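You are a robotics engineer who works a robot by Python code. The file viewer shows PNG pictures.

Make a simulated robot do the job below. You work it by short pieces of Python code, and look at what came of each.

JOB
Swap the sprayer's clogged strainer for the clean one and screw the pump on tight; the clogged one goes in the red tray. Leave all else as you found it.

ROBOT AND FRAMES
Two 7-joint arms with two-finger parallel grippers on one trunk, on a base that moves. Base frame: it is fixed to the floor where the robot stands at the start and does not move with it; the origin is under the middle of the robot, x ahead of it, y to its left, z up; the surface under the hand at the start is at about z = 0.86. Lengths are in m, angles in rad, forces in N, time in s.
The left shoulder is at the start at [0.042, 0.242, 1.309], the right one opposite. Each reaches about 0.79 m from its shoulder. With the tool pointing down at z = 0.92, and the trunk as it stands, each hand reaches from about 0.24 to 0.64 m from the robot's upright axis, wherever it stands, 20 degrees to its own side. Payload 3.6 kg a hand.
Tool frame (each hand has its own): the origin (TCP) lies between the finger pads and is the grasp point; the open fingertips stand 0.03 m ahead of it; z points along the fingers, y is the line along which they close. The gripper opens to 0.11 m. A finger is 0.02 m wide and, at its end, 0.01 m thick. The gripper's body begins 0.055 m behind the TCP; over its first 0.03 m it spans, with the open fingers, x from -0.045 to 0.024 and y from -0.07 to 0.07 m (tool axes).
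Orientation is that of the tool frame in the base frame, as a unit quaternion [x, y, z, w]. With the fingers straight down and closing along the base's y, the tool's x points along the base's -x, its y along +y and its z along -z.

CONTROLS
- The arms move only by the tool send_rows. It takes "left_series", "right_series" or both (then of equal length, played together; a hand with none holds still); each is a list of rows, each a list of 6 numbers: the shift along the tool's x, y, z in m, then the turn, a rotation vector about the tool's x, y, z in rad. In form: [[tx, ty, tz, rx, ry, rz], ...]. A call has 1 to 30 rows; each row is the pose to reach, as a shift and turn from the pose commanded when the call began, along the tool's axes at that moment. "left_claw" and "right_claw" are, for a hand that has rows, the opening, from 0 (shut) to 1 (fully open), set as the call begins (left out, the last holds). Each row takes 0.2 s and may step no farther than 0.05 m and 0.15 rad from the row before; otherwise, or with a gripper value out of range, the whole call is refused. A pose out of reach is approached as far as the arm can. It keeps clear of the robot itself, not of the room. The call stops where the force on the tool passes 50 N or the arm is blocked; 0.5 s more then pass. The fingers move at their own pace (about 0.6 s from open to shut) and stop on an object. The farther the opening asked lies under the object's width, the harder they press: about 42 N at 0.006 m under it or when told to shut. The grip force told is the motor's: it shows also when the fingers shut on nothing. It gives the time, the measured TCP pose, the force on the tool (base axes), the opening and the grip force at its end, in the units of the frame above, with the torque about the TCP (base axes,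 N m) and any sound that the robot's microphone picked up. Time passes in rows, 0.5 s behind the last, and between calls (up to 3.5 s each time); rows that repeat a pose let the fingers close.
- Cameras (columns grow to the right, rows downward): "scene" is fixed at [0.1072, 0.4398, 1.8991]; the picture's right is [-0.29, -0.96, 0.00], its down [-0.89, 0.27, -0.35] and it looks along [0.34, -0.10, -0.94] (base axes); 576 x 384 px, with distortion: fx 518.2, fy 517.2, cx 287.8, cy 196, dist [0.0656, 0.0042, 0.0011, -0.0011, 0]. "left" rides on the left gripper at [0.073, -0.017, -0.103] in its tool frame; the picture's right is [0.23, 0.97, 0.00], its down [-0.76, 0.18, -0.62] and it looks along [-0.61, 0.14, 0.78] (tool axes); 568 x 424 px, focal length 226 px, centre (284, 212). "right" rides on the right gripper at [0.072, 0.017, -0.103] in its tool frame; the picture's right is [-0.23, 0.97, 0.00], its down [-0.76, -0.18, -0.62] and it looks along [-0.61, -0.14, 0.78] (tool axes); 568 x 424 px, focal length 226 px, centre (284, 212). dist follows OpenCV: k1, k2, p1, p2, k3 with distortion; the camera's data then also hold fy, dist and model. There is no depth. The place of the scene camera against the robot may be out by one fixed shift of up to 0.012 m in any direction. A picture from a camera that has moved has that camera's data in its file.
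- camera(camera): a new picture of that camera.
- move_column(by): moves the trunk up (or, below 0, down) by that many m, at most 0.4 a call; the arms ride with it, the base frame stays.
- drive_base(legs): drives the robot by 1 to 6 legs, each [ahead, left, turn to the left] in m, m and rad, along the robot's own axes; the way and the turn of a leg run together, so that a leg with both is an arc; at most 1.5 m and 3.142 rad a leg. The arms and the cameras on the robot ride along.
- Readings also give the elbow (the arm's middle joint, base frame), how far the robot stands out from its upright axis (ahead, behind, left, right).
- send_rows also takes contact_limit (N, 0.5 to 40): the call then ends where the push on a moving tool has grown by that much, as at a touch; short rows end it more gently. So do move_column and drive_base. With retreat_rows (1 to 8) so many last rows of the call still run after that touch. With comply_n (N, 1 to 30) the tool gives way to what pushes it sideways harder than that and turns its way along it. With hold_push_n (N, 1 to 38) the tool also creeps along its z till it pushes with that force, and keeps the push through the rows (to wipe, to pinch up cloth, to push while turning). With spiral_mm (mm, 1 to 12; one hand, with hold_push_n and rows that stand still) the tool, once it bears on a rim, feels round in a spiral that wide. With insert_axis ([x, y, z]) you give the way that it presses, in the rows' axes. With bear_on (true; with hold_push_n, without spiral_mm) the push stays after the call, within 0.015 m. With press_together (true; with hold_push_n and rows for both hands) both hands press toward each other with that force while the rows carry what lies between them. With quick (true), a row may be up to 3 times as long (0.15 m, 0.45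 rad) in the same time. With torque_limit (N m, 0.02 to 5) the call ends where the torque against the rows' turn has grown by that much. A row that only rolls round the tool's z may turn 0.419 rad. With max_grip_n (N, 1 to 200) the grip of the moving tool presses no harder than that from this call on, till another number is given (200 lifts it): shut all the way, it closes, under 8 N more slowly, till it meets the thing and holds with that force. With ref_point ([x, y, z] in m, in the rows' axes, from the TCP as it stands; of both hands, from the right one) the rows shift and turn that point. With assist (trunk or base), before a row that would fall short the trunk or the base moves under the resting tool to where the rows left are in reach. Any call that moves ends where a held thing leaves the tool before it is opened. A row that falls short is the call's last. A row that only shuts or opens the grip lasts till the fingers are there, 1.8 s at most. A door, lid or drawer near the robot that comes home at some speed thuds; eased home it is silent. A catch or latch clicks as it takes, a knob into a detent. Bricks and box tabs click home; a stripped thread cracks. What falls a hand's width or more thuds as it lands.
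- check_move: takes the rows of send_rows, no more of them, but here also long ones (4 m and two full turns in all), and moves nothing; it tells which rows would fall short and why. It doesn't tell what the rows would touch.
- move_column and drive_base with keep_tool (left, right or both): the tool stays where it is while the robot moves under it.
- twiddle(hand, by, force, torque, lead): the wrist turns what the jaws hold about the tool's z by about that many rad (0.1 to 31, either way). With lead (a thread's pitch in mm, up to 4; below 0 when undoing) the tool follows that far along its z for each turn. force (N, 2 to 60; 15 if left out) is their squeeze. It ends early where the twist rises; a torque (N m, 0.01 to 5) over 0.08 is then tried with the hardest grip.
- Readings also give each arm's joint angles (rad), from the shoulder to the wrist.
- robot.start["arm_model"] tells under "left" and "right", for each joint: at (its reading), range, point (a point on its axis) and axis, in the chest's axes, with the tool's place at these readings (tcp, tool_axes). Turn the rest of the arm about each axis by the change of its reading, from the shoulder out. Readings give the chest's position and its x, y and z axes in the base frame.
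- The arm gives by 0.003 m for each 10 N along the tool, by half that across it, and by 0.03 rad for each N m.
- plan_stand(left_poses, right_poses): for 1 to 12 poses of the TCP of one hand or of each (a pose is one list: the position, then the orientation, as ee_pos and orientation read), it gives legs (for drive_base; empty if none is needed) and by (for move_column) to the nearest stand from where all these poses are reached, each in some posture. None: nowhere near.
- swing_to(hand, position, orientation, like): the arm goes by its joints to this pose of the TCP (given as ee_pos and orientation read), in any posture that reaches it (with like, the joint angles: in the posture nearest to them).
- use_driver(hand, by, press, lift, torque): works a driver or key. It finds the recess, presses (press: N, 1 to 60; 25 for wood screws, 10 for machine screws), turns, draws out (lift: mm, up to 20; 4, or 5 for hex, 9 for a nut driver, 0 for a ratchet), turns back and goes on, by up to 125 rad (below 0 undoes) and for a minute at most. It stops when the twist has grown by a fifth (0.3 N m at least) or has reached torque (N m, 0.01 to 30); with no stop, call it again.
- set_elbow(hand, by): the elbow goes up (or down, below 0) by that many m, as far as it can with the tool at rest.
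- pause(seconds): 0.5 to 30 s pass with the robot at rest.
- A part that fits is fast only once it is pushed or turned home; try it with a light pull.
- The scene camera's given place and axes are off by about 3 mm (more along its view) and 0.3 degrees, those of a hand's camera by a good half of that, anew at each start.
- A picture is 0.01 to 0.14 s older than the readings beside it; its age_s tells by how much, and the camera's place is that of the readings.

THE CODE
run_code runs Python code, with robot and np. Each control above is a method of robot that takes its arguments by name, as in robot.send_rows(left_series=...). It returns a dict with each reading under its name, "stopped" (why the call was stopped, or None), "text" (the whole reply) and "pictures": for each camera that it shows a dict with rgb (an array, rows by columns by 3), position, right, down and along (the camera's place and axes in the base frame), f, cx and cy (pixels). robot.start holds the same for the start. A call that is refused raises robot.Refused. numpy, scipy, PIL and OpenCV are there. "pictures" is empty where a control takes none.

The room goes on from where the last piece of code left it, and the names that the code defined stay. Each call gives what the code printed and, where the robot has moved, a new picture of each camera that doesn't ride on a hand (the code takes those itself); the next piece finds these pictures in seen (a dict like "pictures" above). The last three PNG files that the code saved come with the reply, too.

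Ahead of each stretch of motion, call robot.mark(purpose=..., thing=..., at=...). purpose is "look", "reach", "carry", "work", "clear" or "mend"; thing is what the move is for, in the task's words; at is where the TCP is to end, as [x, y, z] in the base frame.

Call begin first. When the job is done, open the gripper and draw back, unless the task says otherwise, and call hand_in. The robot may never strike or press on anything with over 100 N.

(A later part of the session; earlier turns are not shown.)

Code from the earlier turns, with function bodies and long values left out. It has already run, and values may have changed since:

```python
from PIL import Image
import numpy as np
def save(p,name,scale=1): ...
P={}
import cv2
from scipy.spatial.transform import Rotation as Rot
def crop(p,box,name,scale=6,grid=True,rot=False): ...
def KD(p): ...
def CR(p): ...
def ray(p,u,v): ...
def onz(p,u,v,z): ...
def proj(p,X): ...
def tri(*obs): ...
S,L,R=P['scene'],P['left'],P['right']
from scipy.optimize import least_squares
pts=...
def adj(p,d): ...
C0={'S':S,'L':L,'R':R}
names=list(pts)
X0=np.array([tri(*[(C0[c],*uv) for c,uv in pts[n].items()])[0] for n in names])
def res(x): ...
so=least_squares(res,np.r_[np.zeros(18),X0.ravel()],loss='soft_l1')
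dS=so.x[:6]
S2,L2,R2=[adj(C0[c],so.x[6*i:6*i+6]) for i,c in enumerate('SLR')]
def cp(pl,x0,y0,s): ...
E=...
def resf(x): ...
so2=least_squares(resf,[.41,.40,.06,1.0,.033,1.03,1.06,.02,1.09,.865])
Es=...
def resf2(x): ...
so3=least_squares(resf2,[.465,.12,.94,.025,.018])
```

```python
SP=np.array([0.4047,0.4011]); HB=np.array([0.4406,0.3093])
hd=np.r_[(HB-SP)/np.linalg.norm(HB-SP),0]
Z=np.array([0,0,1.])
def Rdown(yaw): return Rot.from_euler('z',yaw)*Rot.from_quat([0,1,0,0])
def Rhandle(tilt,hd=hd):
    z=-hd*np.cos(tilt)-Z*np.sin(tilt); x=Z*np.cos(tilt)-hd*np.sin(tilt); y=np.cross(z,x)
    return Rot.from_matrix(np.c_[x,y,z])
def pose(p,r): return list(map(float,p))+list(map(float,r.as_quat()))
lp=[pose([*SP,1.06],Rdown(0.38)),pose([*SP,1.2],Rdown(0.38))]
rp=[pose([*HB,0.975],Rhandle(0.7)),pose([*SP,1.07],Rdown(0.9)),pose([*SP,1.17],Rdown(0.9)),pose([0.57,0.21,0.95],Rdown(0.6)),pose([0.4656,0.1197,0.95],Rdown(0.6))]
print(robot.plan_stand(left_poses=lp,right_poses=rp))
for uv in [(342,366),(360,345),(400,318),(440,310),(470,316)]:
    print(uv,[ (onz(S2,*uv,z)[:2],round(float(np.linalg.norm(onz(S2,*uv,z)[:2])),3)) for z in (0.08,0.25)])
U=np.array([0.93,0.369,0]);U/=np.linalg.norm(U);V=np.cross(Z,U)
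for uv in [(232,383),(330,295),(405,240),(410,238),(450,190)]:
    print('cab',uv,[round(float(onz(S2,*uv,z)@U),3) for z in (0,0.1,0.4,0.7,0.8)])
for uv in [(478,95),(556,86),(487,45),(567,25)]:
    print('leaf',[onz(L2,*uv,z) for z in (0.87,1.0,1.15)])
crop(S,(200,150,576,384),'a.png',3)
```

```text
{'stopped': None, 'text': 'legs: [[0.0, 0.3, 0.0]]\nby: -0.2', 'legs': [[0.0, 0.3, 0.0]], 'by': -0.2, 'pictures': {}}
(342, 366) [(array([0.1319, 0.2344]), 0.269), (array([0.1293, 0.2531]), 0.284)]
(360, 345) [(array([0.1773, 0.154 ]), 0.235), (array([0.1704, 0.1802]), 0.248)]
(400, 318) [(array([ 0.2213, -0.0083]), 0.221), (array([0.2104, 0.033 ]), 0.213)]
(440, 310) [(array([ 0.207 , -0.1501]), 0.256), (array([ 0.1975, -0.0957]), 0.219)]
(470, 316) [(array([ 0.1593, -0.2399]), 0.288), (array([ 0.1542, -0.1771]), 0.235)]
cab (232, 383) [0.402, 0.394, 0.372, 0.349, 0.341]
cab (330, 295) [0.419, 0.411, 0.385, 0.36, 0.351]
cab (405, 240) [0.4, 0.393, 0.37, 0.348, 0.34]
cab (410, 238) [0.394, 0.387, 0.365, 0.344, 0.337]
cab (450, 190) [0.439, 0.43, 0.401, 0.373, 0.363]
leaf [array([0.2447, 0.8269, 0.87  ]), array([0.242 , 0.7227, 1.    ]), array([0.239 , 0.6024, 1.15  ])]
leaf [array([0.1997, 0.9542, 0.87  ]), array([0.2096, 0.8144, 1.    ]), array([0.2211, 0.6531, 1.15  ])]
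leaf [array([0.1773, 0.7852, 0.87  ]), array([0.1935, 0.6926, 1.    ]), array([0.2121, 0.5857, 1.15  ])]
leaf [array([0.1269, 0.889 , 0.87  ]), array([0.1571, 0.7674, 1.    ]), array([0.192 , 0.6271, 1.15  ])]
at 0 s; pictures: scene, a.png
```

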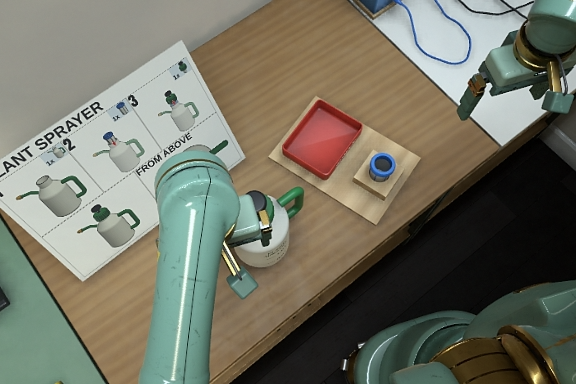

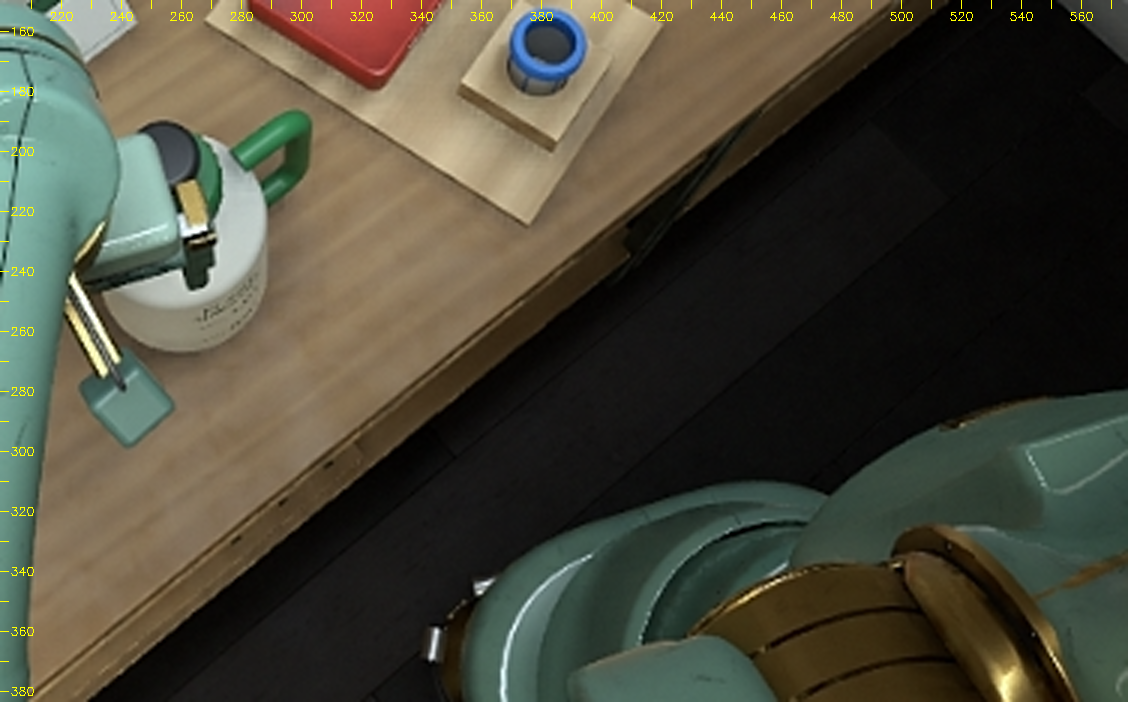

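```python
AM=robot.start['arm_model']
def fk(h,q):
    m=AM[h]; Rm=np.eye(3); t=np.zeros(3); pts_=[]
    for i in range(7):
        a=np.array(m['axis'][i]);a/=np.linalg.norm(a);p=np.array(m['point'][i])
        pts_.append(Rm@p+t)
        Ri=Rot.from_rotvec(a*(q[i]-m['at'][i])).as_matrix()
        t=Rm@(p-Ri@p)+t; Rm=Rm@Ri
    return Rm@np.array(m['tcp'])+t, Rm@np.array(m['tool_axes']).T, np.array(pts_)
def chest(r): return np.array(r['chest position']),np.array(r['chest axes']).T
def ik(h,p,rot,ch,q0,w=0.02):
    cp_,cR=ch; pl=cR.T@(np.array(p)-cp_); Rl=cR.T@rot.as_matrix(); rg=np.array(AM[h]['range'])
    def f(q):
        t,Rm,_=fk(h,q)
        return np.r_[(t-pl)*10,Rot.from_matrix(Rm@Rl.T).as_rotvec()*2,(q-q0)*w*np.array([1,1,1,1,.5,.5,.1])]
    s=least_squares(f,np.clip(q0,rg[:,0]+1e-3,rg[:,1]-1e-3),bounds=(rg[:,0],rg[:,1]),max_nfev=40)
    t,Rm,pp=fk(h,s.x)
    return s.x,np.linalg.norm(s.fun[:3])/10,np.linalg.norm(s.fun[3:6])/2,(pp@cR.T+cp_)
from scipy.spatial.transform import Slerp
def track(h,q,ch,a,b,n=8):
    sl=Slerp([0,1],Rot.concatenate([a[1],b[1]])); e=0
    for s in np.linspace(0,1,n+1)[1:]:
        q,e1,e2,pp=ik(h,np.array(a[0])*(1-s)+np.array(b[0])*s,sl(s),ch,q); e=max(e,e1,e2/5)
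    return q,e,pp
st=robot.start
ch0=chest(st)
def chest_at(u,v,th,dz=0):
    Rz=Rot.from_euler('z',th).as_matrix(); return Rz@ch0[0]+u*U+v*V+Z*dz,Rz@ch0[1]
def sim(u,v,th,dz=0):
    print('stand',u,v,th,dz)
    for h,seq in (('left',[([*SP,1.17],Rdown(0.0)),([*SP,1.06],Rdown(0.0)),([*SP,1.18],Rdown(0.)),([0.33,0.60,1.2],Rdown(0.))]),
                  ('right',[([*HB,0.975],Rhandle(0.7)),([0.47,0.24,1.1],Rdown(1.4)),([*SP,1.15],Rdown(1.2)),([*SP,1.08],Rdown(1.2)),([0.57,0.21,0.95],Rdown(0.7)),([0.4656,0.1197,0.955],Rdown(0.7))])):
        q=np.array(st[h+'_joint angles']); a=(st[h+'_ee_pos'],Rot.from_quat(st[h+'_orientation']))
        for s in np.linspace(0,1,6)[1:]:
            ch=chest_at(u*s,v*s,th*s,dz*s); q,e,_,pp=ik(h,a[0],a[1],ch,q)
        print(h,np.round(q,2),round(e,4),'elbow',pp[3])
        for b in seq:
            q,e,pp=track(h,q,ch,a,b,5); a=b
            print('  ',np.round(b[0],3),np.round(q,2),round(e,4),'elbow',np.round(pp[3],3),'wrist',np.round(pp[5],3))
sim(0.03,0.15,0.42,-0.05)
sim(0.04,0.13,0.55,0)
```

```text
stand 0.03 0.15 0.42 -0.05
left [-0.84  2.57  1.19  1.72  2.7  -1.84  1.18] 0.0 elbow [0.0564 0.6134 1.4216]
   [0.405 0.401 1.17 ] [-1.15  2.57  1.4   1.75  2.31 -1.56  1.19] 0.0519 elbow [0.092 0.628 1.351] wrist [0.326 0.458 1.354]
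   [0.405 0.401 1.06 ] [-1.15  2.57  1.12  1.84  2.1  -1.18  1.07] 0.0638 elbow [0.092 0.63  1.344] wrist [0.316 0.466 1.262]
   [0.405 0.401 1.18 ] [-1.15  2.57  1.43  1.74  2.33 -1.6   1.2 ] 0.0592 elbow [0.091 0.627 1.352] wrist [0.326 0.458 1.363]
   [0.33 0.6  1.2 ] [-1.13  2.4   1.41  1.46  2.55 -2.09  1.01] 0.0333 elbow [0.049 0.656 1.347] wrist [0.33 0.6  1.39]
right [ 2.27  1.2  -1.74  2.11 -1.98  2.29 -2.61] 0.0 elbow [ 0.3295 -0.2618  1.3381]
   [0.441 0.309 0.975] [ 1.46  0.6  -1.84  1.52 -1.04  0.67 -1.3 ] 0.0 elbow [ 0.417 -0.083  1.205] wrist [0.493 0.174 1.097]
   [0.47 0.24 1.1 ] [ 2.27  0.33 -2.35  1.85 -1.57  1.04 -3.  ] 0.0522 elbow [ 0.375 -0.024  1.422] wrist [0.41  0.221 1.272]
   [0.405 0.401 1.15 ] [ 2.08 -0.   -1.96  1.35 -1.57  1.46 -3.  ] 0.0477 elbow [0.359 0.088 1.384] wrist [0.37  0.373 1.33 ]
   [0.405 0.401 1.08 ] [ 1.97 -0.04 -2.04  1.32 -1.57  1.36 -3.  ] 0.0344 elbow [0.364 0.104 1.35 ] wrist [0.378 0.38  1.265]
   [0.57 0.21 0.95] [ 1.74  0.35 -2.24  1.19 -1.57  1.2  -3.  ] 0.019 elbow [ 0.419 -0.009  1.274] wrist [0.555 0.208 1.139]
   [0.466 0.12  0.955] [ 1.9   0.68 -2.33  1.83 -1.8   1.13 -2.68] 0.002 elbow [ 0.413 -0.113  1.308] wrist [0.466 0.12  1.145]
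stand 0.04 0.13 0.55 0
left [-1.15  2.57  1.46  1.76  2.49 -1.91  1.23] 0.0082 elbow [0.045  0.6237 1.403 ]
   [0.405 0.401 1.17 ] [-1.15  2.57  1.28  1.85  2.16 -1.28  1.02] 0.0762 elbow [0.046 0.625 1.398] wrist [0.289 0.473 1.36 ]
   [0.405 0.401 1.06 ] [-1.15  2.57  1.02  1.92  1.95 -0.93  0.95] 0.1012 elbow [0.045 0.628 1.391] wrist [0.271 0.486 1.278]
   [0.405 0.401 1.18 ] [-1.15  2.57  1.31  1.84  2.18 -1.31  1.03] 0.0936 elbow [0.046 0.625 1.399] wrist [0.29  0.473 1.368]
   [0.33 0.6  1.2 ] [-1.15  2.55  1.25  1.39  2.46 -1.84  0.77] 0.0554 elbow [0.042 0.628 1.396] wrist [0.33 0.6  1.39]
right [ 2.22  1.42 -1.75  2.34 -2.03  2.25 -2.44] 0.0 elbow [ 0.3671 -0.273   1.3465]
   [0.441 0.309 0.975] [ 1.38  0.71 -1.9   1.6  -1.03  0.47 -1.24] 0.0 elbow [ 0.455 -0.077  1.236] wrist [0.493 0.174 1.097]
   [0.47 0.24 1.1 ] [ 2.21  0.42 -2.42  1.89 -1.57  1.02 -3.  ] 0.0285 elbow [ 0.427 -0.007  1.45 ] wrist [0.437 0.229 1.282]
   [0.405 0.401 1.15 ] [ 2.01  0.07 -2.02  1.38 -1.57  1.46 -3.  ] 0.0243 elbow [0.401 0.11  1.411] wrist [0.391 0.389 1.337]
   [0.405 0.401 1.08 ] [ 1.89  0.03 -2.09  1.32 -1.57  1.35 -3.  ] 0.0128 elbow [0.403 0.126 1.373] wrist [0.398 0.395 1.269]
   [0.57 0.21 0.95] [ 1.69  0.47 -2.3   1.25 -1.54  1.08 -2.92] 0.0 elbow [ 0.461 -0.001  1.306] wrist [0.57 0.21 1.14]
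   [0.466 0.12  0.955] [ 1.84  0.77 -2.43  1.92 -1.94  1.   -2.43] 0.0 elbow [ 0.46  -0.097  1.336] wrist [0.466 0.12  1.145]
at 0 s; pictures: none, as the robot has not moved
```

```python
def sim2(u,v,th,dz=0):
    ch=chest_at(u,v,th,dz); print('stand',u,v,th,dz,(u*U+v*V))
    for h,q,seq in (('left',np.array([1.4,1.1,-1.3,1.8,2.0,-1.8,1.5]),[([*SP,1.17],Rdown(0.0)),([*SP,1.06],Rdown(0.0)),([*SP,1.17],Rdown(0.)),([0.30,0.60,1.17],Rdown(0.))]),
                  ('right',np.array([1.38,.71,-1.9,1.6,-1.03,.47,-1.24]),[([*HB,0.975],Rhandle(0.7)),([0.47,0.24,1.1],Rdown(-0.6)),([*SP,1.15],Rdown(-0.3)),([*SP,1.08],Rdown(-0.3)),([0.57,0.21,0.95],Rdown(-0.3)),([0.4656,0.1197,0.955],Rdown(-0.3))])):
        a=seq[0]
        for b in seq:
            q,e,pp=track(h,q,ch,a,b,4); a=b
            print('  ',h,np.round(b[0],3),np.round(q,2),round(e,4),'elbow',np.round(pp[3],3),'wrist',np.round(pp[5],3))
sim2(0.035,0.12,0.5)
sim2(0.035,0.14,0.45)
```

```text
stand 0.035 0.12 0.5 0 [-0.0117  0.1244  0.    ]
   left [0.405 0.401 1.17 ] [ 1.61  0.24 -1.37  1.38  2.29 -2.19  1.4 ] 0.0 elbow [0.159 0.545 1.308] wrist [0.405 0.401 1.36 ]
   left [0.405 0.401 1.06 ] [ 1.42  0.25 -1.45  1.37  2.   -1.95  1.25] 0.0 elbow [0.153 0.544 1.248] wrist [0.405 0.401 1.25 ]
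   left [0.405 0.401 1.17 ] [ 1.61  0.24 -1.38  1.38  2.29 -2.19  1.4 ] 0.0 elbow [0.159 0.545 1.309] wrist [0.405 0.401 1.36 ]
   left [0.3  0.6  1.17] [ 1.58  0.8  -1.33  1.58  2.32 -2.21  1.06] 0.0 elbow [0.02  0.649 1.303] wrist [0.3  0.6  1.36]
   right [0.441 0.309 0.975] [ 1.38  0.6  -1.88  1.51 -1.01  0.52 -1.28] 0.0 elbow [ 0.444 -0.078  1.231] wrist [0.493 0.174 1.097]
   right [0.47 0.24 1.1 ] [ 1.86  0.49 -1.94  1.65 -1.84  1.54 -1.4 ] 0.0 elbow [ 0.448 -0.039  1.363] wrist [0.47 0.24 1.29]
   right [0.405 0.401 1.15 ] [ 1.86 -0.04 -1.85  1.12 -1.76  1.71 -1.75] 0.0 elbow [0.388 0.114 1.373] wrist [0.405 0.401 1.34 ]
   right [0.405 0.401 1.08 ] [ 1.74 -0.05 -1.9   1.12 -1.79  1.58 -1.68] 0.0 elbow [0.391 0.119 1.333] wrist [0.405 0.401 1.27 ]
   right [0.57 0.21 0.95] [ 1.55  0.42 -2.05  1.13 -1.76  1.27 -2.01] 0.0 elbow [ 0.448 -0.017  1.271] wrist [0.57 0.21 1.14]
   right [0.466 0.12  0.955] [ 1.64  0.77 -2.14  1.85 -2.06  1.21 -1.56] 0.0 elbow [ 0.449 -0.127  1.296] wrist [0.466 0.12  1.145]
stand 0.035 0.14 0.45 0 [-0.0191  0.143   0.    ]
   left [0.405 0.401 1.17 ] [ 1.61  0.26 -1.37  1.41  2.29 -2.19  1.47] 0.0 elbow [0.169 0.56  1.308] wrist [0.405 0.401 1.36 ]
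   left [0.405 0.401 1.06 ] [ 1.42  0.27 -1.45  1.41  2.   -1.95  1.31] 0.0 elbow [0.162 0.559 1.248] wrist [0.405 0.401 1.25 ]
   left [0.405 0.401 1.17 ] [ 1.61  0.26 -1.38  1.41  2.29 -2.19  1.47] 0.0 elbow [0.169 0.561 1.309] wrist [0.405 0.401 1.36 ]
   left [0.3  0.6  1.17] [ 1.58  0.85 -1.33  1.66  2.34 -2.21  1.14] 0.0 elbow [0.025 0.671 1.303] wrist [0.3  0.6  1.36]
   right [0.441 0.309 0.975] [ 1.37  0.58 -1.88  1.47 -0.98  0.58 -1.37] 0.0 elbow [ 0.427 -0.075  1.23 ] wrist [0.493 0.174 1.097]
   right [0.47 0.24 1.1 ] [ 1.85  0.47 -1.94  1.62 -1.83  1.54 -1.46] 0.0 elbow [ 0.432 -0.038  1.362] wrist [0.47 0.24 1.29]
   right [0.405 0.401 1.15 ] [ 1.87 -0.05 -1.84  1.13 -1.76  1.71 -1.79] 0.0 elbow [0.378 0.115 1.373] wrist [0.405 0.401 1.34 ]
   right [0.405 0.401 1.08 ] [ 1.74 -0.06 -1.9   1.13 -1.79  1.58 -1.72] 0.0 elbow [0.381 0.12  1.334] wrist [0.405 0.401 1.27 ]
   right [0.57 0.21 0.95] [ 1.54  0.38 -2.04  1.07 -1.75  1.29 -2.08] 0.0 elbow [ 0.431 -0.009  1.268] wrist [0.57 0.21 1.14]
   right [0.466 0.12  0.955] [ 1.64  0.75 -2.13  1.81 -2.04  1.22 -1.64] 0.0 elbow [ 0.429 -0.125  1.296] wrist [0.466 0.12  1.145]
at 0 s; pictures: none, as the robot has not moved
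```

```python
robot.mark(purpose='reach',thing='sprayer',at=[0.35,0.33,1.23])
r=robot.drive_base(legs=[[0.018,0.14,0.47]])
print(r['text']); last=r
def cam(c): return robot.camera(camera=c)['pictures'][c]
R1=cam('right');L1=cam('left');S1=cam('scene')
print(S1['position'])
save(R1,'a.png',2);save(L1,'b.png',2)
```

```text
t: 2.1
left_ee_pos: [0.0396, 0.7003, 1.2325]
left_orientation: [-0.238, 0.971, -0.001, 0.0]
left_contact_force: [0.3, 0.3, -0.2]
left_ft_torque: [-0.02, -0.03, -0.01]
left_opening: 0.11
left_grip_force: 0.1
left_joint angles: [-0.435, 1.504, 0.929, 2.018, 2.798, -2.628, 1.518]
left_elbow: [-0.2205, 0.6559, 1.3023]
right_ee_pos: [0.3477, 0.3318, 1.2306]
right_orientation: [-0.237, 0.972, 0.0, 0.0]
right_contact_force: [0.2, -0.7, 0.4]
right_ft_torque: [0.01, 0.0, 0.01]
right_opening: 0.1099
right_grip_force: 0.1
right_joint angles: [2.039, 0.197, -1.712, 1.614, -1.742, 1.813, -2.335]
right_elbow: [0.4031, 0.0452, 1.4305]
trunk travel left (down, up): [-0.423, 0.34]
robot x, y, heading: [-0.0166, 0.1371, 0.48]
stands out: [0.471, 0.315, 0.618, 0.332]
chest position: [0.0025, 0.1481, 1.3101]
chest axes: [[0.8852, 0.4613, -0.0603], [-0.4622, 0.8868, -0.0009], [0.053, 0.0287, 0.9982]]
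[0.1072 0.4398 1.8991]
at 2 s; pictures: scene, a.png, b.png
```

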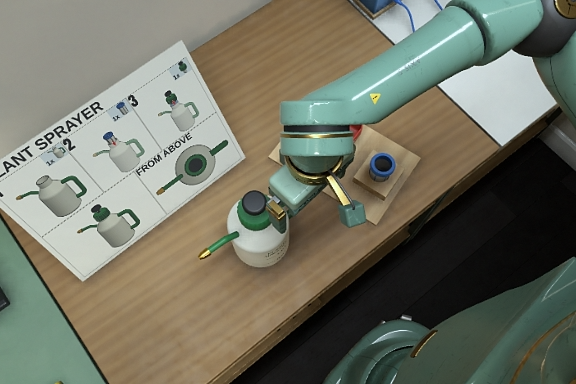

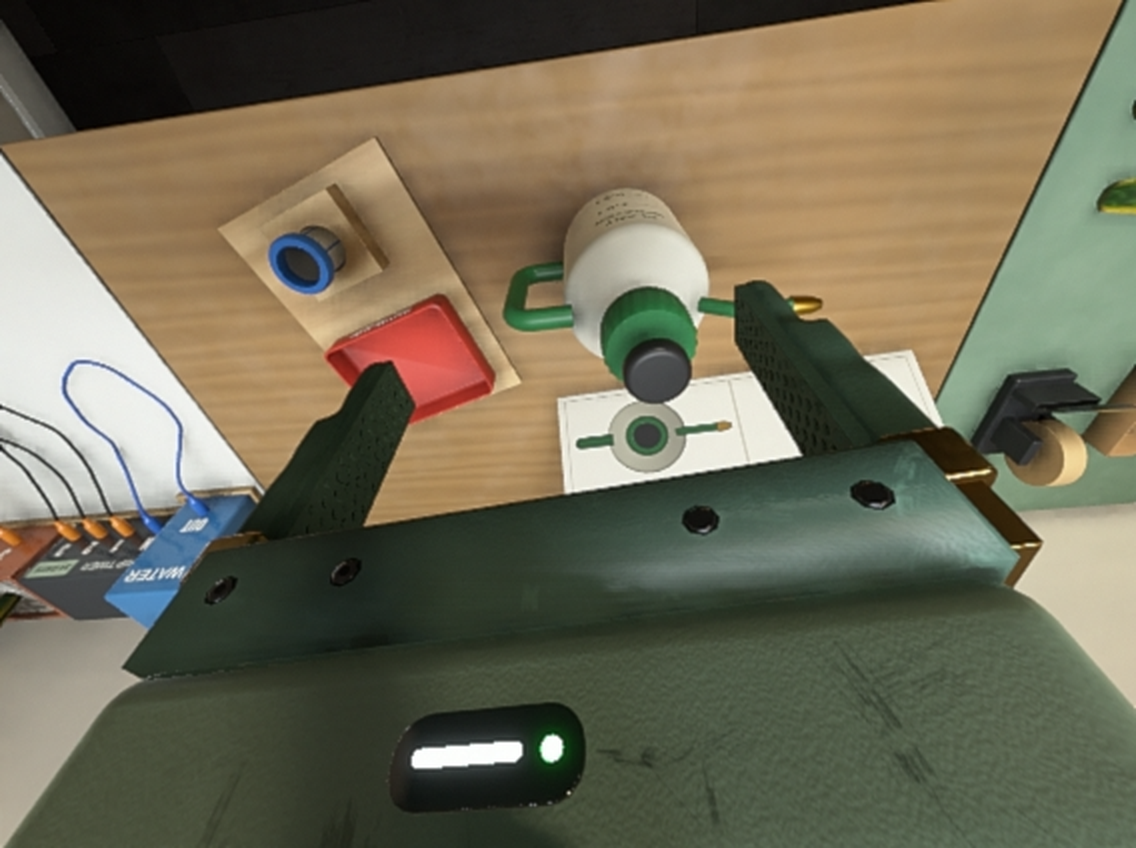

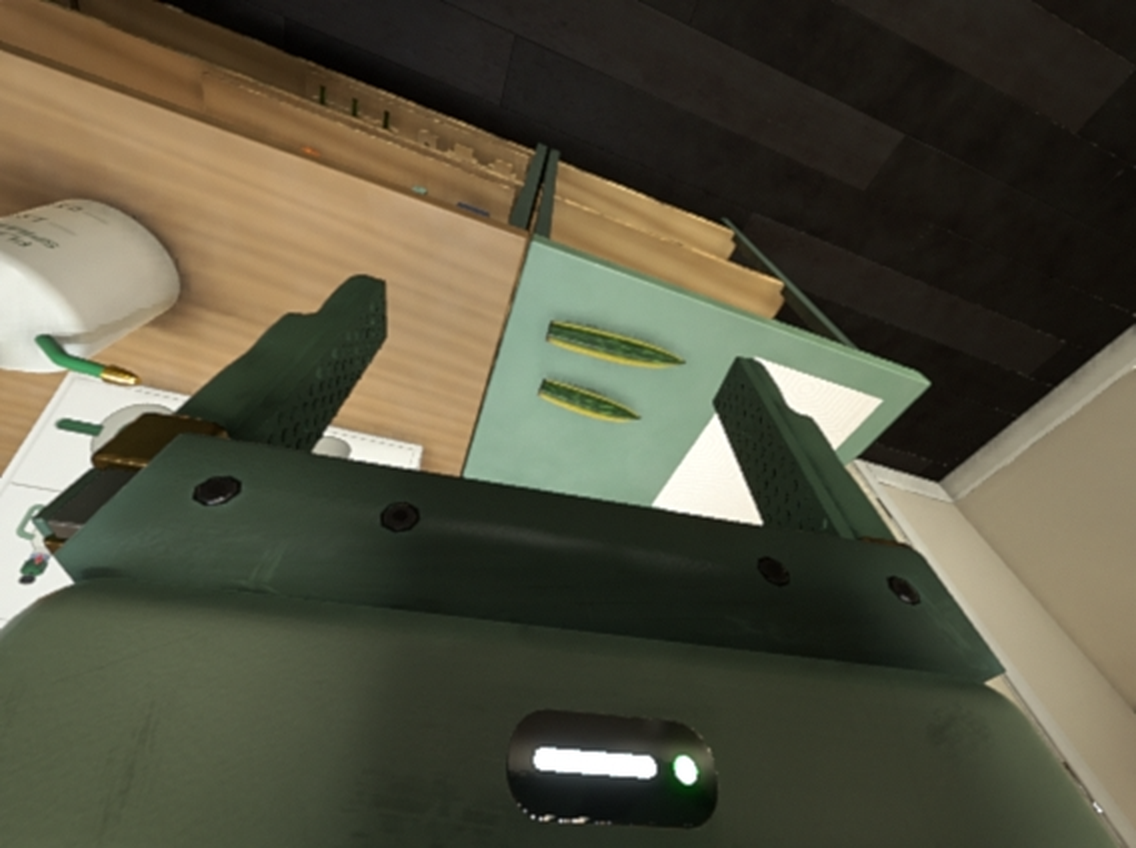

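```python
def circ(c,r,z,n=60):
    t=np.linspace(0,2*np.pi,n); return np.c_[c[0]+r*np.cos(t),c[1]+r*np.sin(t),np.full(n,z)]
def over(p,box,name,curves,scale=6):
    crop(p,box,name,scale); a=np.array(Image.open(name))
    for X in curves:
        for u,v in proj(p,X): cv2.circle(a,(int(round((u-box[0]+.5)*scale)),int(round((v-box[1]+.5)*scale))),1,(255,0,255),-1)
    Image.fromarray(a).save(name)
def seg(a,b,n=20): return np.linspace(a,b,n)
def model(c=SP):
    return [circ(c,.058,.8668),circ(c,.058,.9868),circ(c,.0302,1.0338),circ(c,.0302,1.0689),circ(c,.019,1.1011),
      seg([*HB,.91],[*HB,.987]),seg([*HB,.987],np.r_[c,.99]+hd*.055),seg([*HB,.91],np.r_[c,.91]+hd*.058)]
over(R1,(235,80,425,215),'a.png',model(),7)
S1a=adj(S1,dS)
over(S1a,(190,175,310,280),'b.png',model(),10)
print('nozzle',tri((S1a,199,257.5),(R1,411,152),(L1,68,190),(L2,308.5,152)))
crop(S1,(150,50,215,140),'c.png',12,False)
```

```text
nozzle (array([0.3584, 0.5169, 1.0313]), [0.0013729524585580578, 0.0013714931238133236, 0.0004965103986746968, 0.0010986078212649238])
at 2 s; pictures: a.png, b.png, c.png
```

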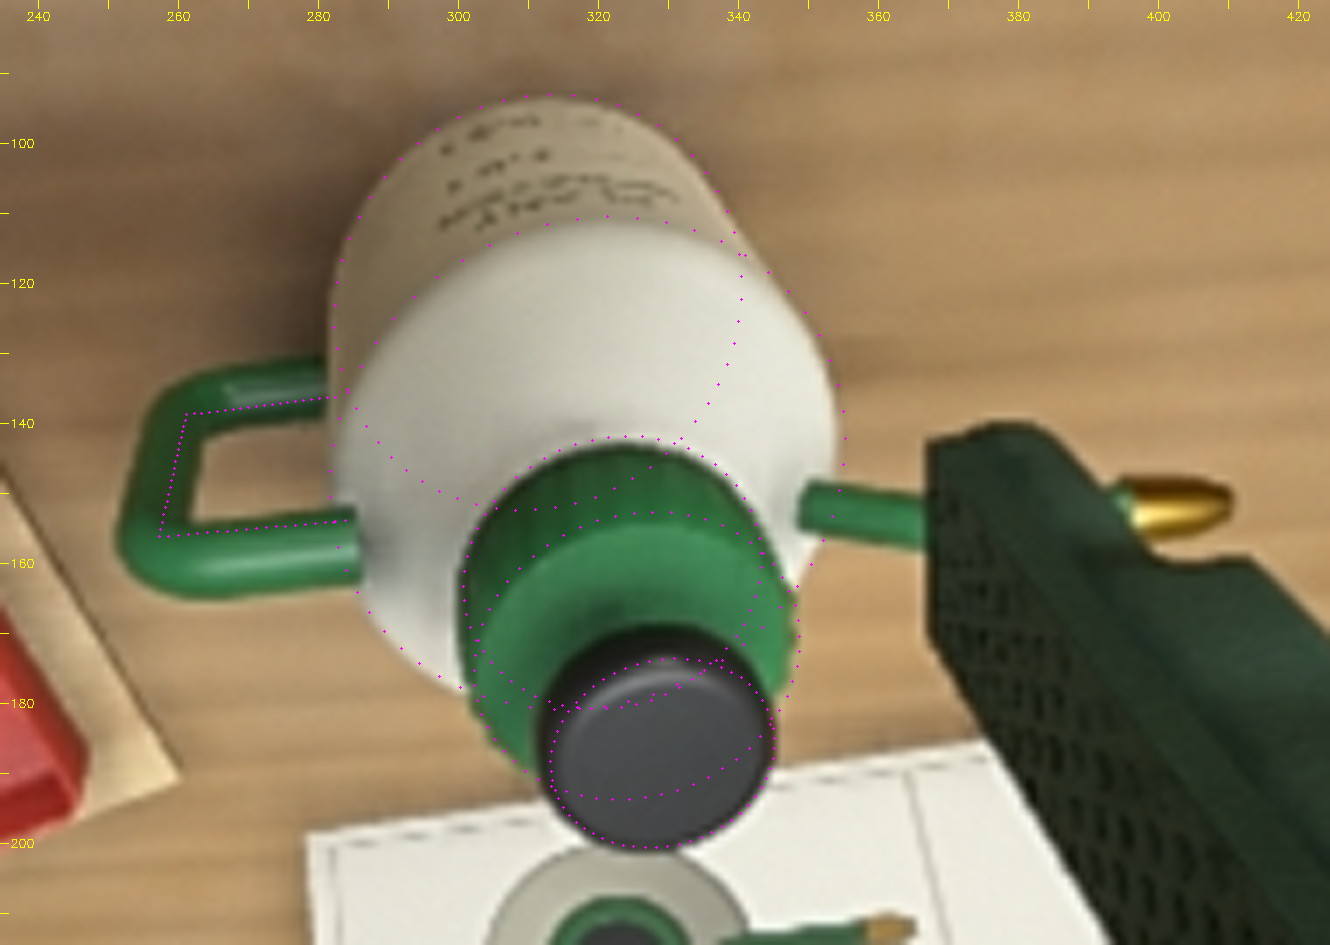

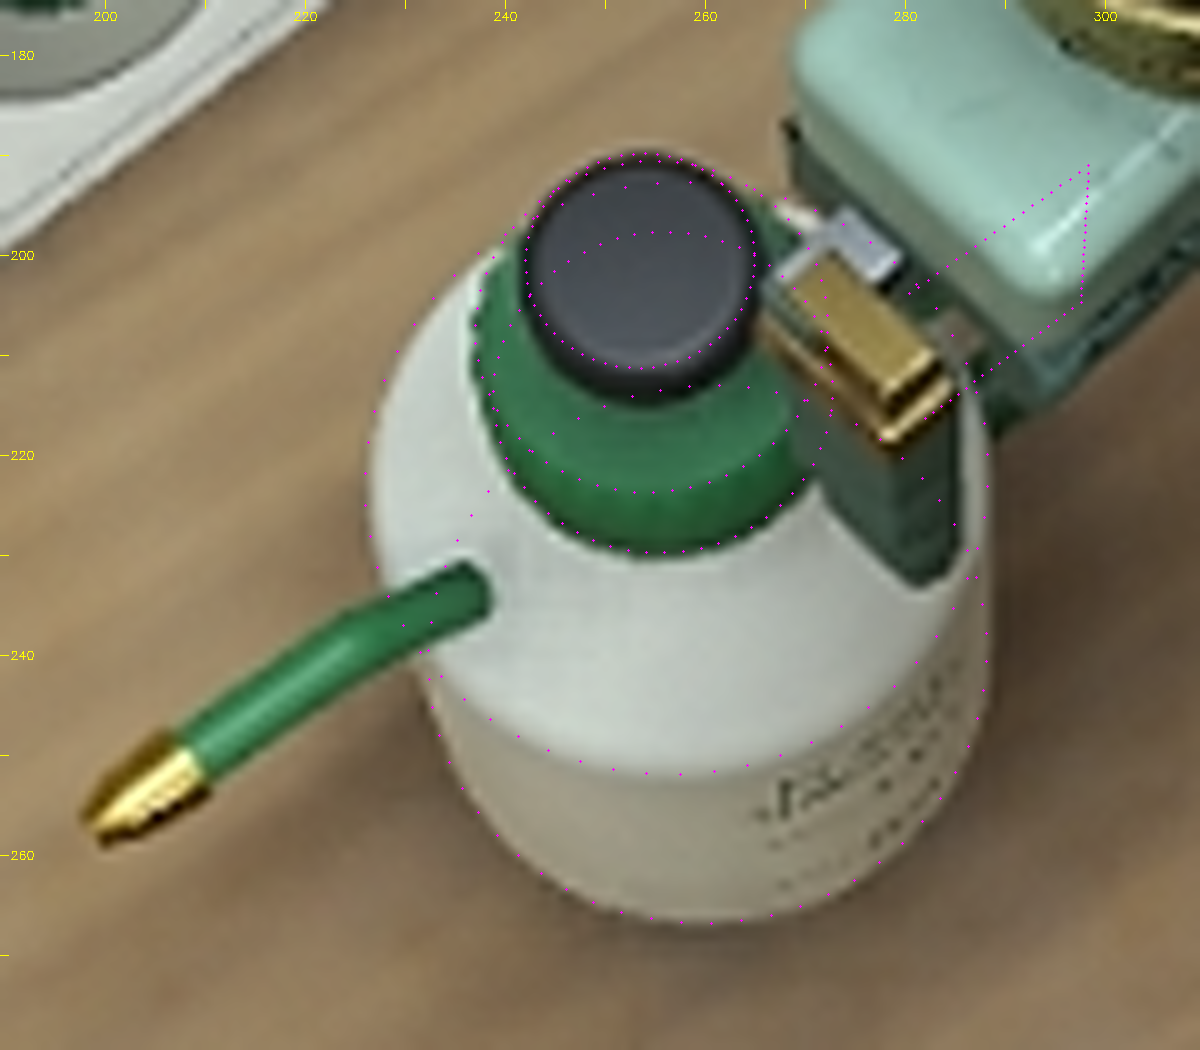

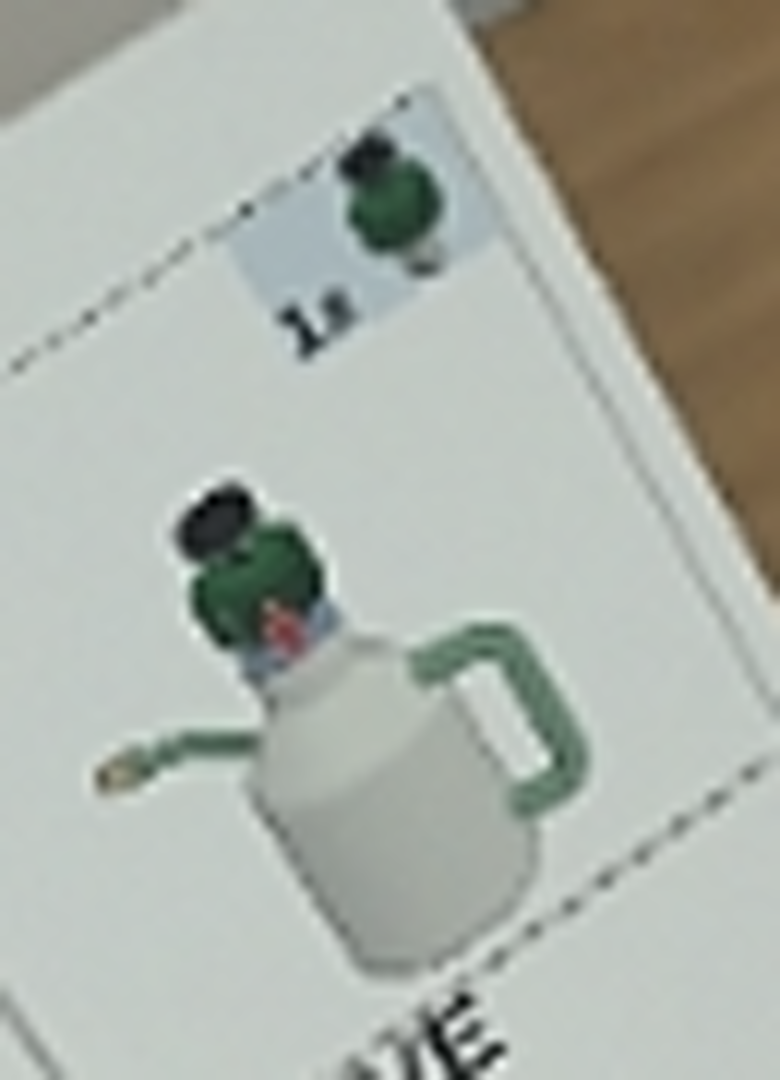

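```python
from scipy.interpolate import PchipInterpolator, CubicSpline
def meas(h,r=None):
    r=r or last; return np.array(r[h+'_ee_pos']),Rot.from_quat(r[h+'_orientation'])
cmd={h:meas(h) for h in ('left','right')}
def rows_of(h,poses):
    p0,r0=cmd[h]
    return [[float(v) for v in np.r_[r0.inv().apply(np.array(p)-p0),(r0.inv()*r).as_rotvec()]] for p,r in poses]
def ease(n):
    if n<3: return np.linspace(0,1,n+1)[1:]
    v=np.minimum(1,np.minimum(np.arange(1,n+1),np.arange(n,0,-1))/2.5); return np.cumsum(v)/v.sum()
def path(h,way,ds=0.04,da=0.13,n=None,start=None):
    W=[start or cmd[h]]+[(np.array(p,float),r) for p,r in way]
    c=[max(np.linalg.norm(b[0]-a[0])/ds,(a[1].inv()*b[1]).magnitude()/da,1e-3) for a,b in zip(W,W[1:])]
    t=np.r_[0,np.cumsum(c)]; ip=PchipInterpolator(t,np.array([w[0] for w in W])); sl=Slerp(t,Rot.concatenate([w[1] for w in W]))
    n=n or int(np.ceil(t[-1]+1.6))
    return [(ip(s),sl(s)) for s in np.clip(ease(n)*t[-1],0,t[-1])]
def brief(r,hs=('left','right')):
    print('t',r['t'],'stopped:',r['stopped'])
    for h in hs: print(' ',h,r[h+'_ee_pos'],r[h+'_orientation'],'F',r[h+'_contact_force'],'T',r[h+'_ft_torque'],'open',r[h+'_opening'],r[h+'_grip_force'],'q',r[h+'_joint angles'])
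    for l in r['text'].split('\n'):
        if not l.split(':')[0] in robot.start: print('  >',l)
def send(poses,claw={},**kw):
    global last
    a={h+'_series':rows_of(h,ps) for h,ps in poses.items()}
    a.update({h+'_claw':float(c) for h,c in claw.items()})
    r=robot.send_rows(**a,**kw); last=r
    for h,ps in poses.items(): cmd[h]=meas(h) if r['stopped'] else (np.array(ps[-1][0]),ps[-1][1])
    brief(r); return r
def check(poses): print(robot.check_move(**{h+'_series':rows_of(h,ps) for h,ps in poses.items()})['text'])
RH=Rhandle(0.62); GH=np.r_[SP,0.985]+hd*0.097
pre=GH-RH.apply([0,0,0.06])
ps=path('right',[(pre,RH)]); print(len(ps))
check({'right':ps+[(GH,RH)]})
```

```text
16
every row is in reach
at 2 s; pictures: scene
```

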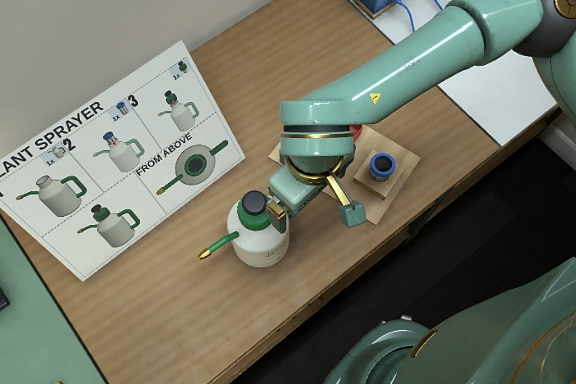

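```python
def hand_pts(p,r,op):
    y=op/2+0.012
    return p+r.apply(np.array([[0,y,.03],[0,-y,.03],[0,0,.03],[-.045,.07,-.055],[-.045,-.07,-.055],[.024,.07,-.055],[.024,-.07,-.055],[.095,0,-.09]]))
def spr_clear(X):
    rr=np.linalg.norm(X[:,:2]-SP,axis=1); z=X[:,2]
    return min(np.hypot(np.maximum(rr-.031,0),np.maximum(z-1.102,0)).min(),np.hypot(np.maximum(rr-.058,0),np.maximum(z-1.0,0)).min())
cl=[spr_clear(hand_pts(p,r,0.11 if i<4 else 0.05)) for i,(p,r) in enumerate(ps)]; print(np.round(cl,3))
assert min(cl)>0.025
robot.mark(purpose='reach',thing="sprayer's handle",at=list(map(float,GH)))
r=send({'right':ps},{'right':0.42})
R3=cam('right'); over(R3,(120,20,480,300),'a.png',model(),3)
```

```text
[0.108 0.095 0.08  0.065 0.052 0.04  0.031 0.028 0.033 0.041 0.05  0.06  0.056 0.059 0.061 0.063]
t 6.4 stopped: None
  left [0.0391, 0.698, 1.2312] [-0.238, 0.971, -0.001, 0.0] F [0.3, -0.3, 0.1] T [0.02, 0.01, -0.03] open 0.11 0.1 q [-0.435, 1.504, 0.929, 2.018, 2.798, -2.628, 1.518]
  right [0.4578, 0.2655, 1.0192] [0.498, 0.736, 0.258, -0.38] F [0.6, -0.1, 0.1] T [0.0, 0.03, -0.02] open 0.0464 0.1 q [1.059, 0.792, -1.326, 1.609, -1.391, 0.892, -1.321]
  > right joints allow a turn about the tool's z of: [5.411, -1.571]
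at 6 s; pictures: scene, a.png
```

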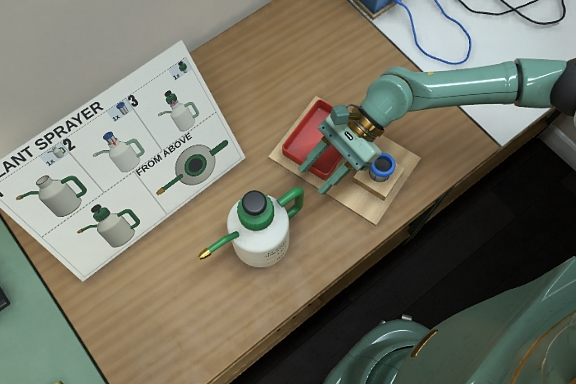

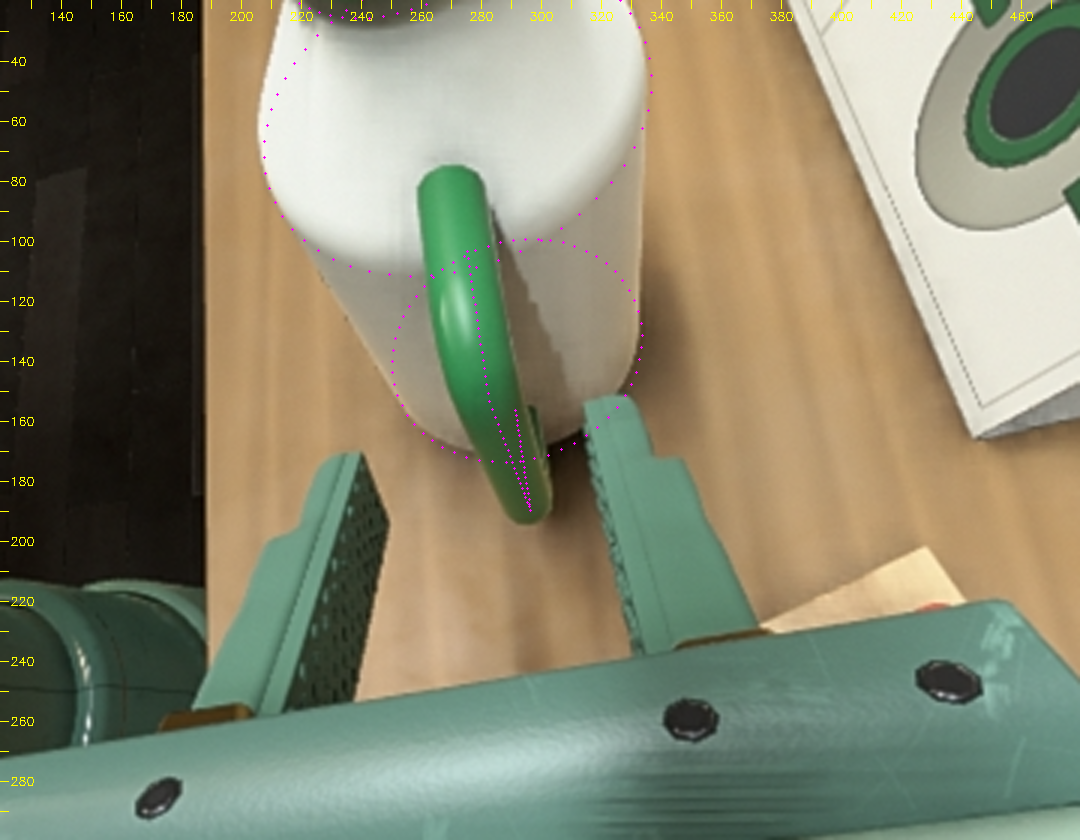

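```python
GH=GH+RH.apply([0,-0.001,0])
r=send({'right':path('right',[(GH,RH)],ds=0.025)})
r=send({'right':[cmd['right']]},{'right':0})
print(r['robot x, y, heading'],r['chest position'])
ch=chest(r)
for yaw,j7 in ((0,1.4),(-4.1,-2.7)):
    print(ik('left',[*SP,1.16],Rdown(yaw),ch,np.array([1.6,.3,-1.45,1.4,2.2,-2.1,j7]))[:3])
```

```text
t 7.8 stopped: None
  left [0.0391, 0.6981, 1.2311] [-0.238, 0.971, -0.001, 0.0] F [-0.4, -0.1, 0.3] T [0.01, 0.02, 0.02] open 0.11 0.2 q [-0.435, 1.504, 0.929, 2.018, 2.798, -2.628, 1.518]
  right [0.4407, 0.3095, 0.9825] [0.502, 0.734, 0.258, -0.378] F [-0.8, -0.9, -0.4] T [0.02, 0.01, -0.01] open 0.0464 0.2 q [1.023, 0.646, -1.361, 1.511, -1.443, 0.805, -1.269]
  > right joints allow a turn about the tool's z of: [5.585, -1.745]
t 8.4 stopped: None
  left [0.0391, 0.698, 1.2312] [-0.238, 0.971, -0.001, 0.0] F [0.1, -0.4, 0.6] T [-0.02, -0.01, 0.0] open 0.11 0.2 q [-0.435, 1.504, 0.929, 2.018, 2.798, -2.628, 1.518]
  right [0.4392, 0.3105, 0.9837] [0.502, 0.734, 0.258, -0.377] F [-0.1, -0.1, 1.0] T [-0.03, 0.02, 0.04] open 0.0177 42.4 q [1.026, 0.644, -1.361, 1.511, -1.445, 0.806, -1.267]
  > left_mean force: [0.33, -0.26, 0.02]
  > right_mean force: [0.15, -0.09, 0.19]
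  > right joints allow a turn about the tool's z of: [5.585, -1.745]
[-0.0164, 0.1369, 0.48] [0.004, 0.1483, 1.3096]
(array([ 1.6296,  0.2417, -1.4345,  1.395 ,  2.2675, -2.1077,  1.393 ]), np.float64(1.0027269572364753e-06), np.float64(6.299180429786765e-06))
(array([ 1.6296,  0.2422, -1.4345,  1.3961,  2.2677, -2.1078, -2.7063]), np.float64(9.760238108835594e-07), np.float64(6.160578968884397e-06))
at 8 s; pictures: scene
```

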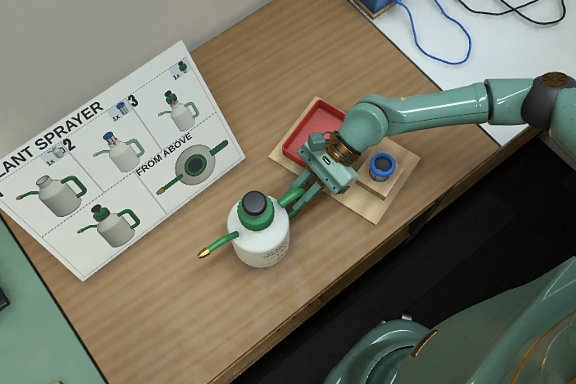

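```python
yaw0=-3.8
qg=ik('left',[*SP,1.18],Rdown(yaw0),ch,np.array([1.7,.3,-1.55,1.4,2.2,-2.1,-2.4]))[0]; print(qg)
q0=np.array(last['left_joint angles'])
for s in np.linspace(0,1,11):
    t,Rm,pp=fk('left',q0+(qg-q0)*s); print(np.round(ch[1]@t+ch[0],3),np.round(ch[1]@Rm[:,2],2),np.round(ch[1]@pp[3]+ch[0],3))
psl=path('left',[([0.22,0.55,1.21],Rdown((0.48+yaw0)/2)),([*SP,1.17],Rdown(yaw0))],n=10)
check({'left':psl})
```

```text
[ 1.7269  0.2433 -1.5136  1.384   2.3375 -2.0507 -2.4437]
[0.04  0.698 1.232] [ 0.  0. -1.] [-0.22   0.657  1.303]
[0.04  0.702 1.197] [ 0.07 -0.15 -0.99] [-0.224  0.651  1.262]
[0.061 0.694 1.159] [ 0.14 -0.29 -0.95] [-0.21   0.647  1.221]
[0.101 0.674 1.129] [ 0.19 -0.42 -0.89] [-0.179  0.646  1.185]
[0.155 0.641 1.111] [ 0.19 -0.53 -0.83] [-0.133  0.645  1.161]
[0.215 0.598 1.107] [ 0.16 -0.6  -0.79] [-0.076  0.642  1.152]
[0.271 0.547 1.115] [ 0.09 -0.61 -0.79] [-0.015  0.637  1.161]
[0.318 0.494 1.13 ] [ 0.02 -0.56 -0.83] [0.044 0.627 1.187]
[0.354 0.447 1.146] [-0.03 -0.44 -0.9 ] [0.096 0.611 1.229]
[0.381 0.414 1.162] [-0.04 -0.25 -0.97] [0.136 0.587 1.281]
[0.405 0.401 1.18 ] [-0.  0. -1.] [0.162 0.555 1.34 ]
left hand would fall short: row 7, 8, 9, 10 (row 7: joint 2, 7 at its end (1 is at the shoulder); short by 0.017 m and 1.588 rad; another posture of the arm reaches the last pose; with assist the robot looks for a place from which the rows are in reach)
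at 8 s; pictures: scene
```

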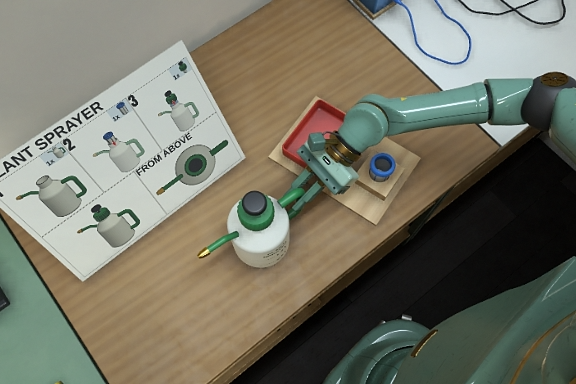

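```python
qg=ik('left',[*SP,1.205],Rdown(yaw0),ch,np.array([1.8,.3,-1.6,1.4,2.2,-2.1,-2.4]))[0]; print(qg)
robot.mark(purpose='reach',thing='pump',at=[float(SP[0]),float(SP[1]),1.063])
r=robot.swing_to(hand='left',position=[float(SP[0]),float(SP[1]),1.205],orientation=list(map(float,Rdown(yaw0).as_quat())),like=list(map(float,qg))); last=r; brief(r)
cmd['left']=(np.array([*SP,1.205]),Rdown(yaw0)) if not r['stopped'] else meas('left')
print(r['left_elbow'],r['robot x, y, heading'],r['chest position'])
L4=cam('left'); over(L4,(150,40,430,270),'a.png',model(),5)
R4=cam('right'); over(R4,(120,0,480,280),'b.png',model(),3)
```

```text
[ 1.8134  0.2372 -1.5621  1.3619  2.4162 -2.0369 -2.4657]
t 13.5 stopped: None
  left [0.4048, 0.3997, 1.2052] [0.946, -0.324, -0.001, 0.002] F [0.1, -0.3, 0.0] T [0.02, 0.02, -0.01] open 0.11 0.1 q [1.794, 0.239, -1.529, 1.363, 2.414, -2.072, -2.445]
  right [0.4397, 0.3105, 0.9837] [0.502, 0.734, 0.258, -0.378] F [0.2, 0.2, 0.5] T [0.01, -0.03, 0.0] open 0.0177 42.4 q [1.028, 0.646, -1.363, 1.513, -1.445, 0.806, -1.264]
[0.1619, 0.5535, 1.3593] [-0.0164, 0.1369, 0.48] [0.0049, 0.1469, 1.3084]
at 13 s; pictures: scene, a.png, b.png
```

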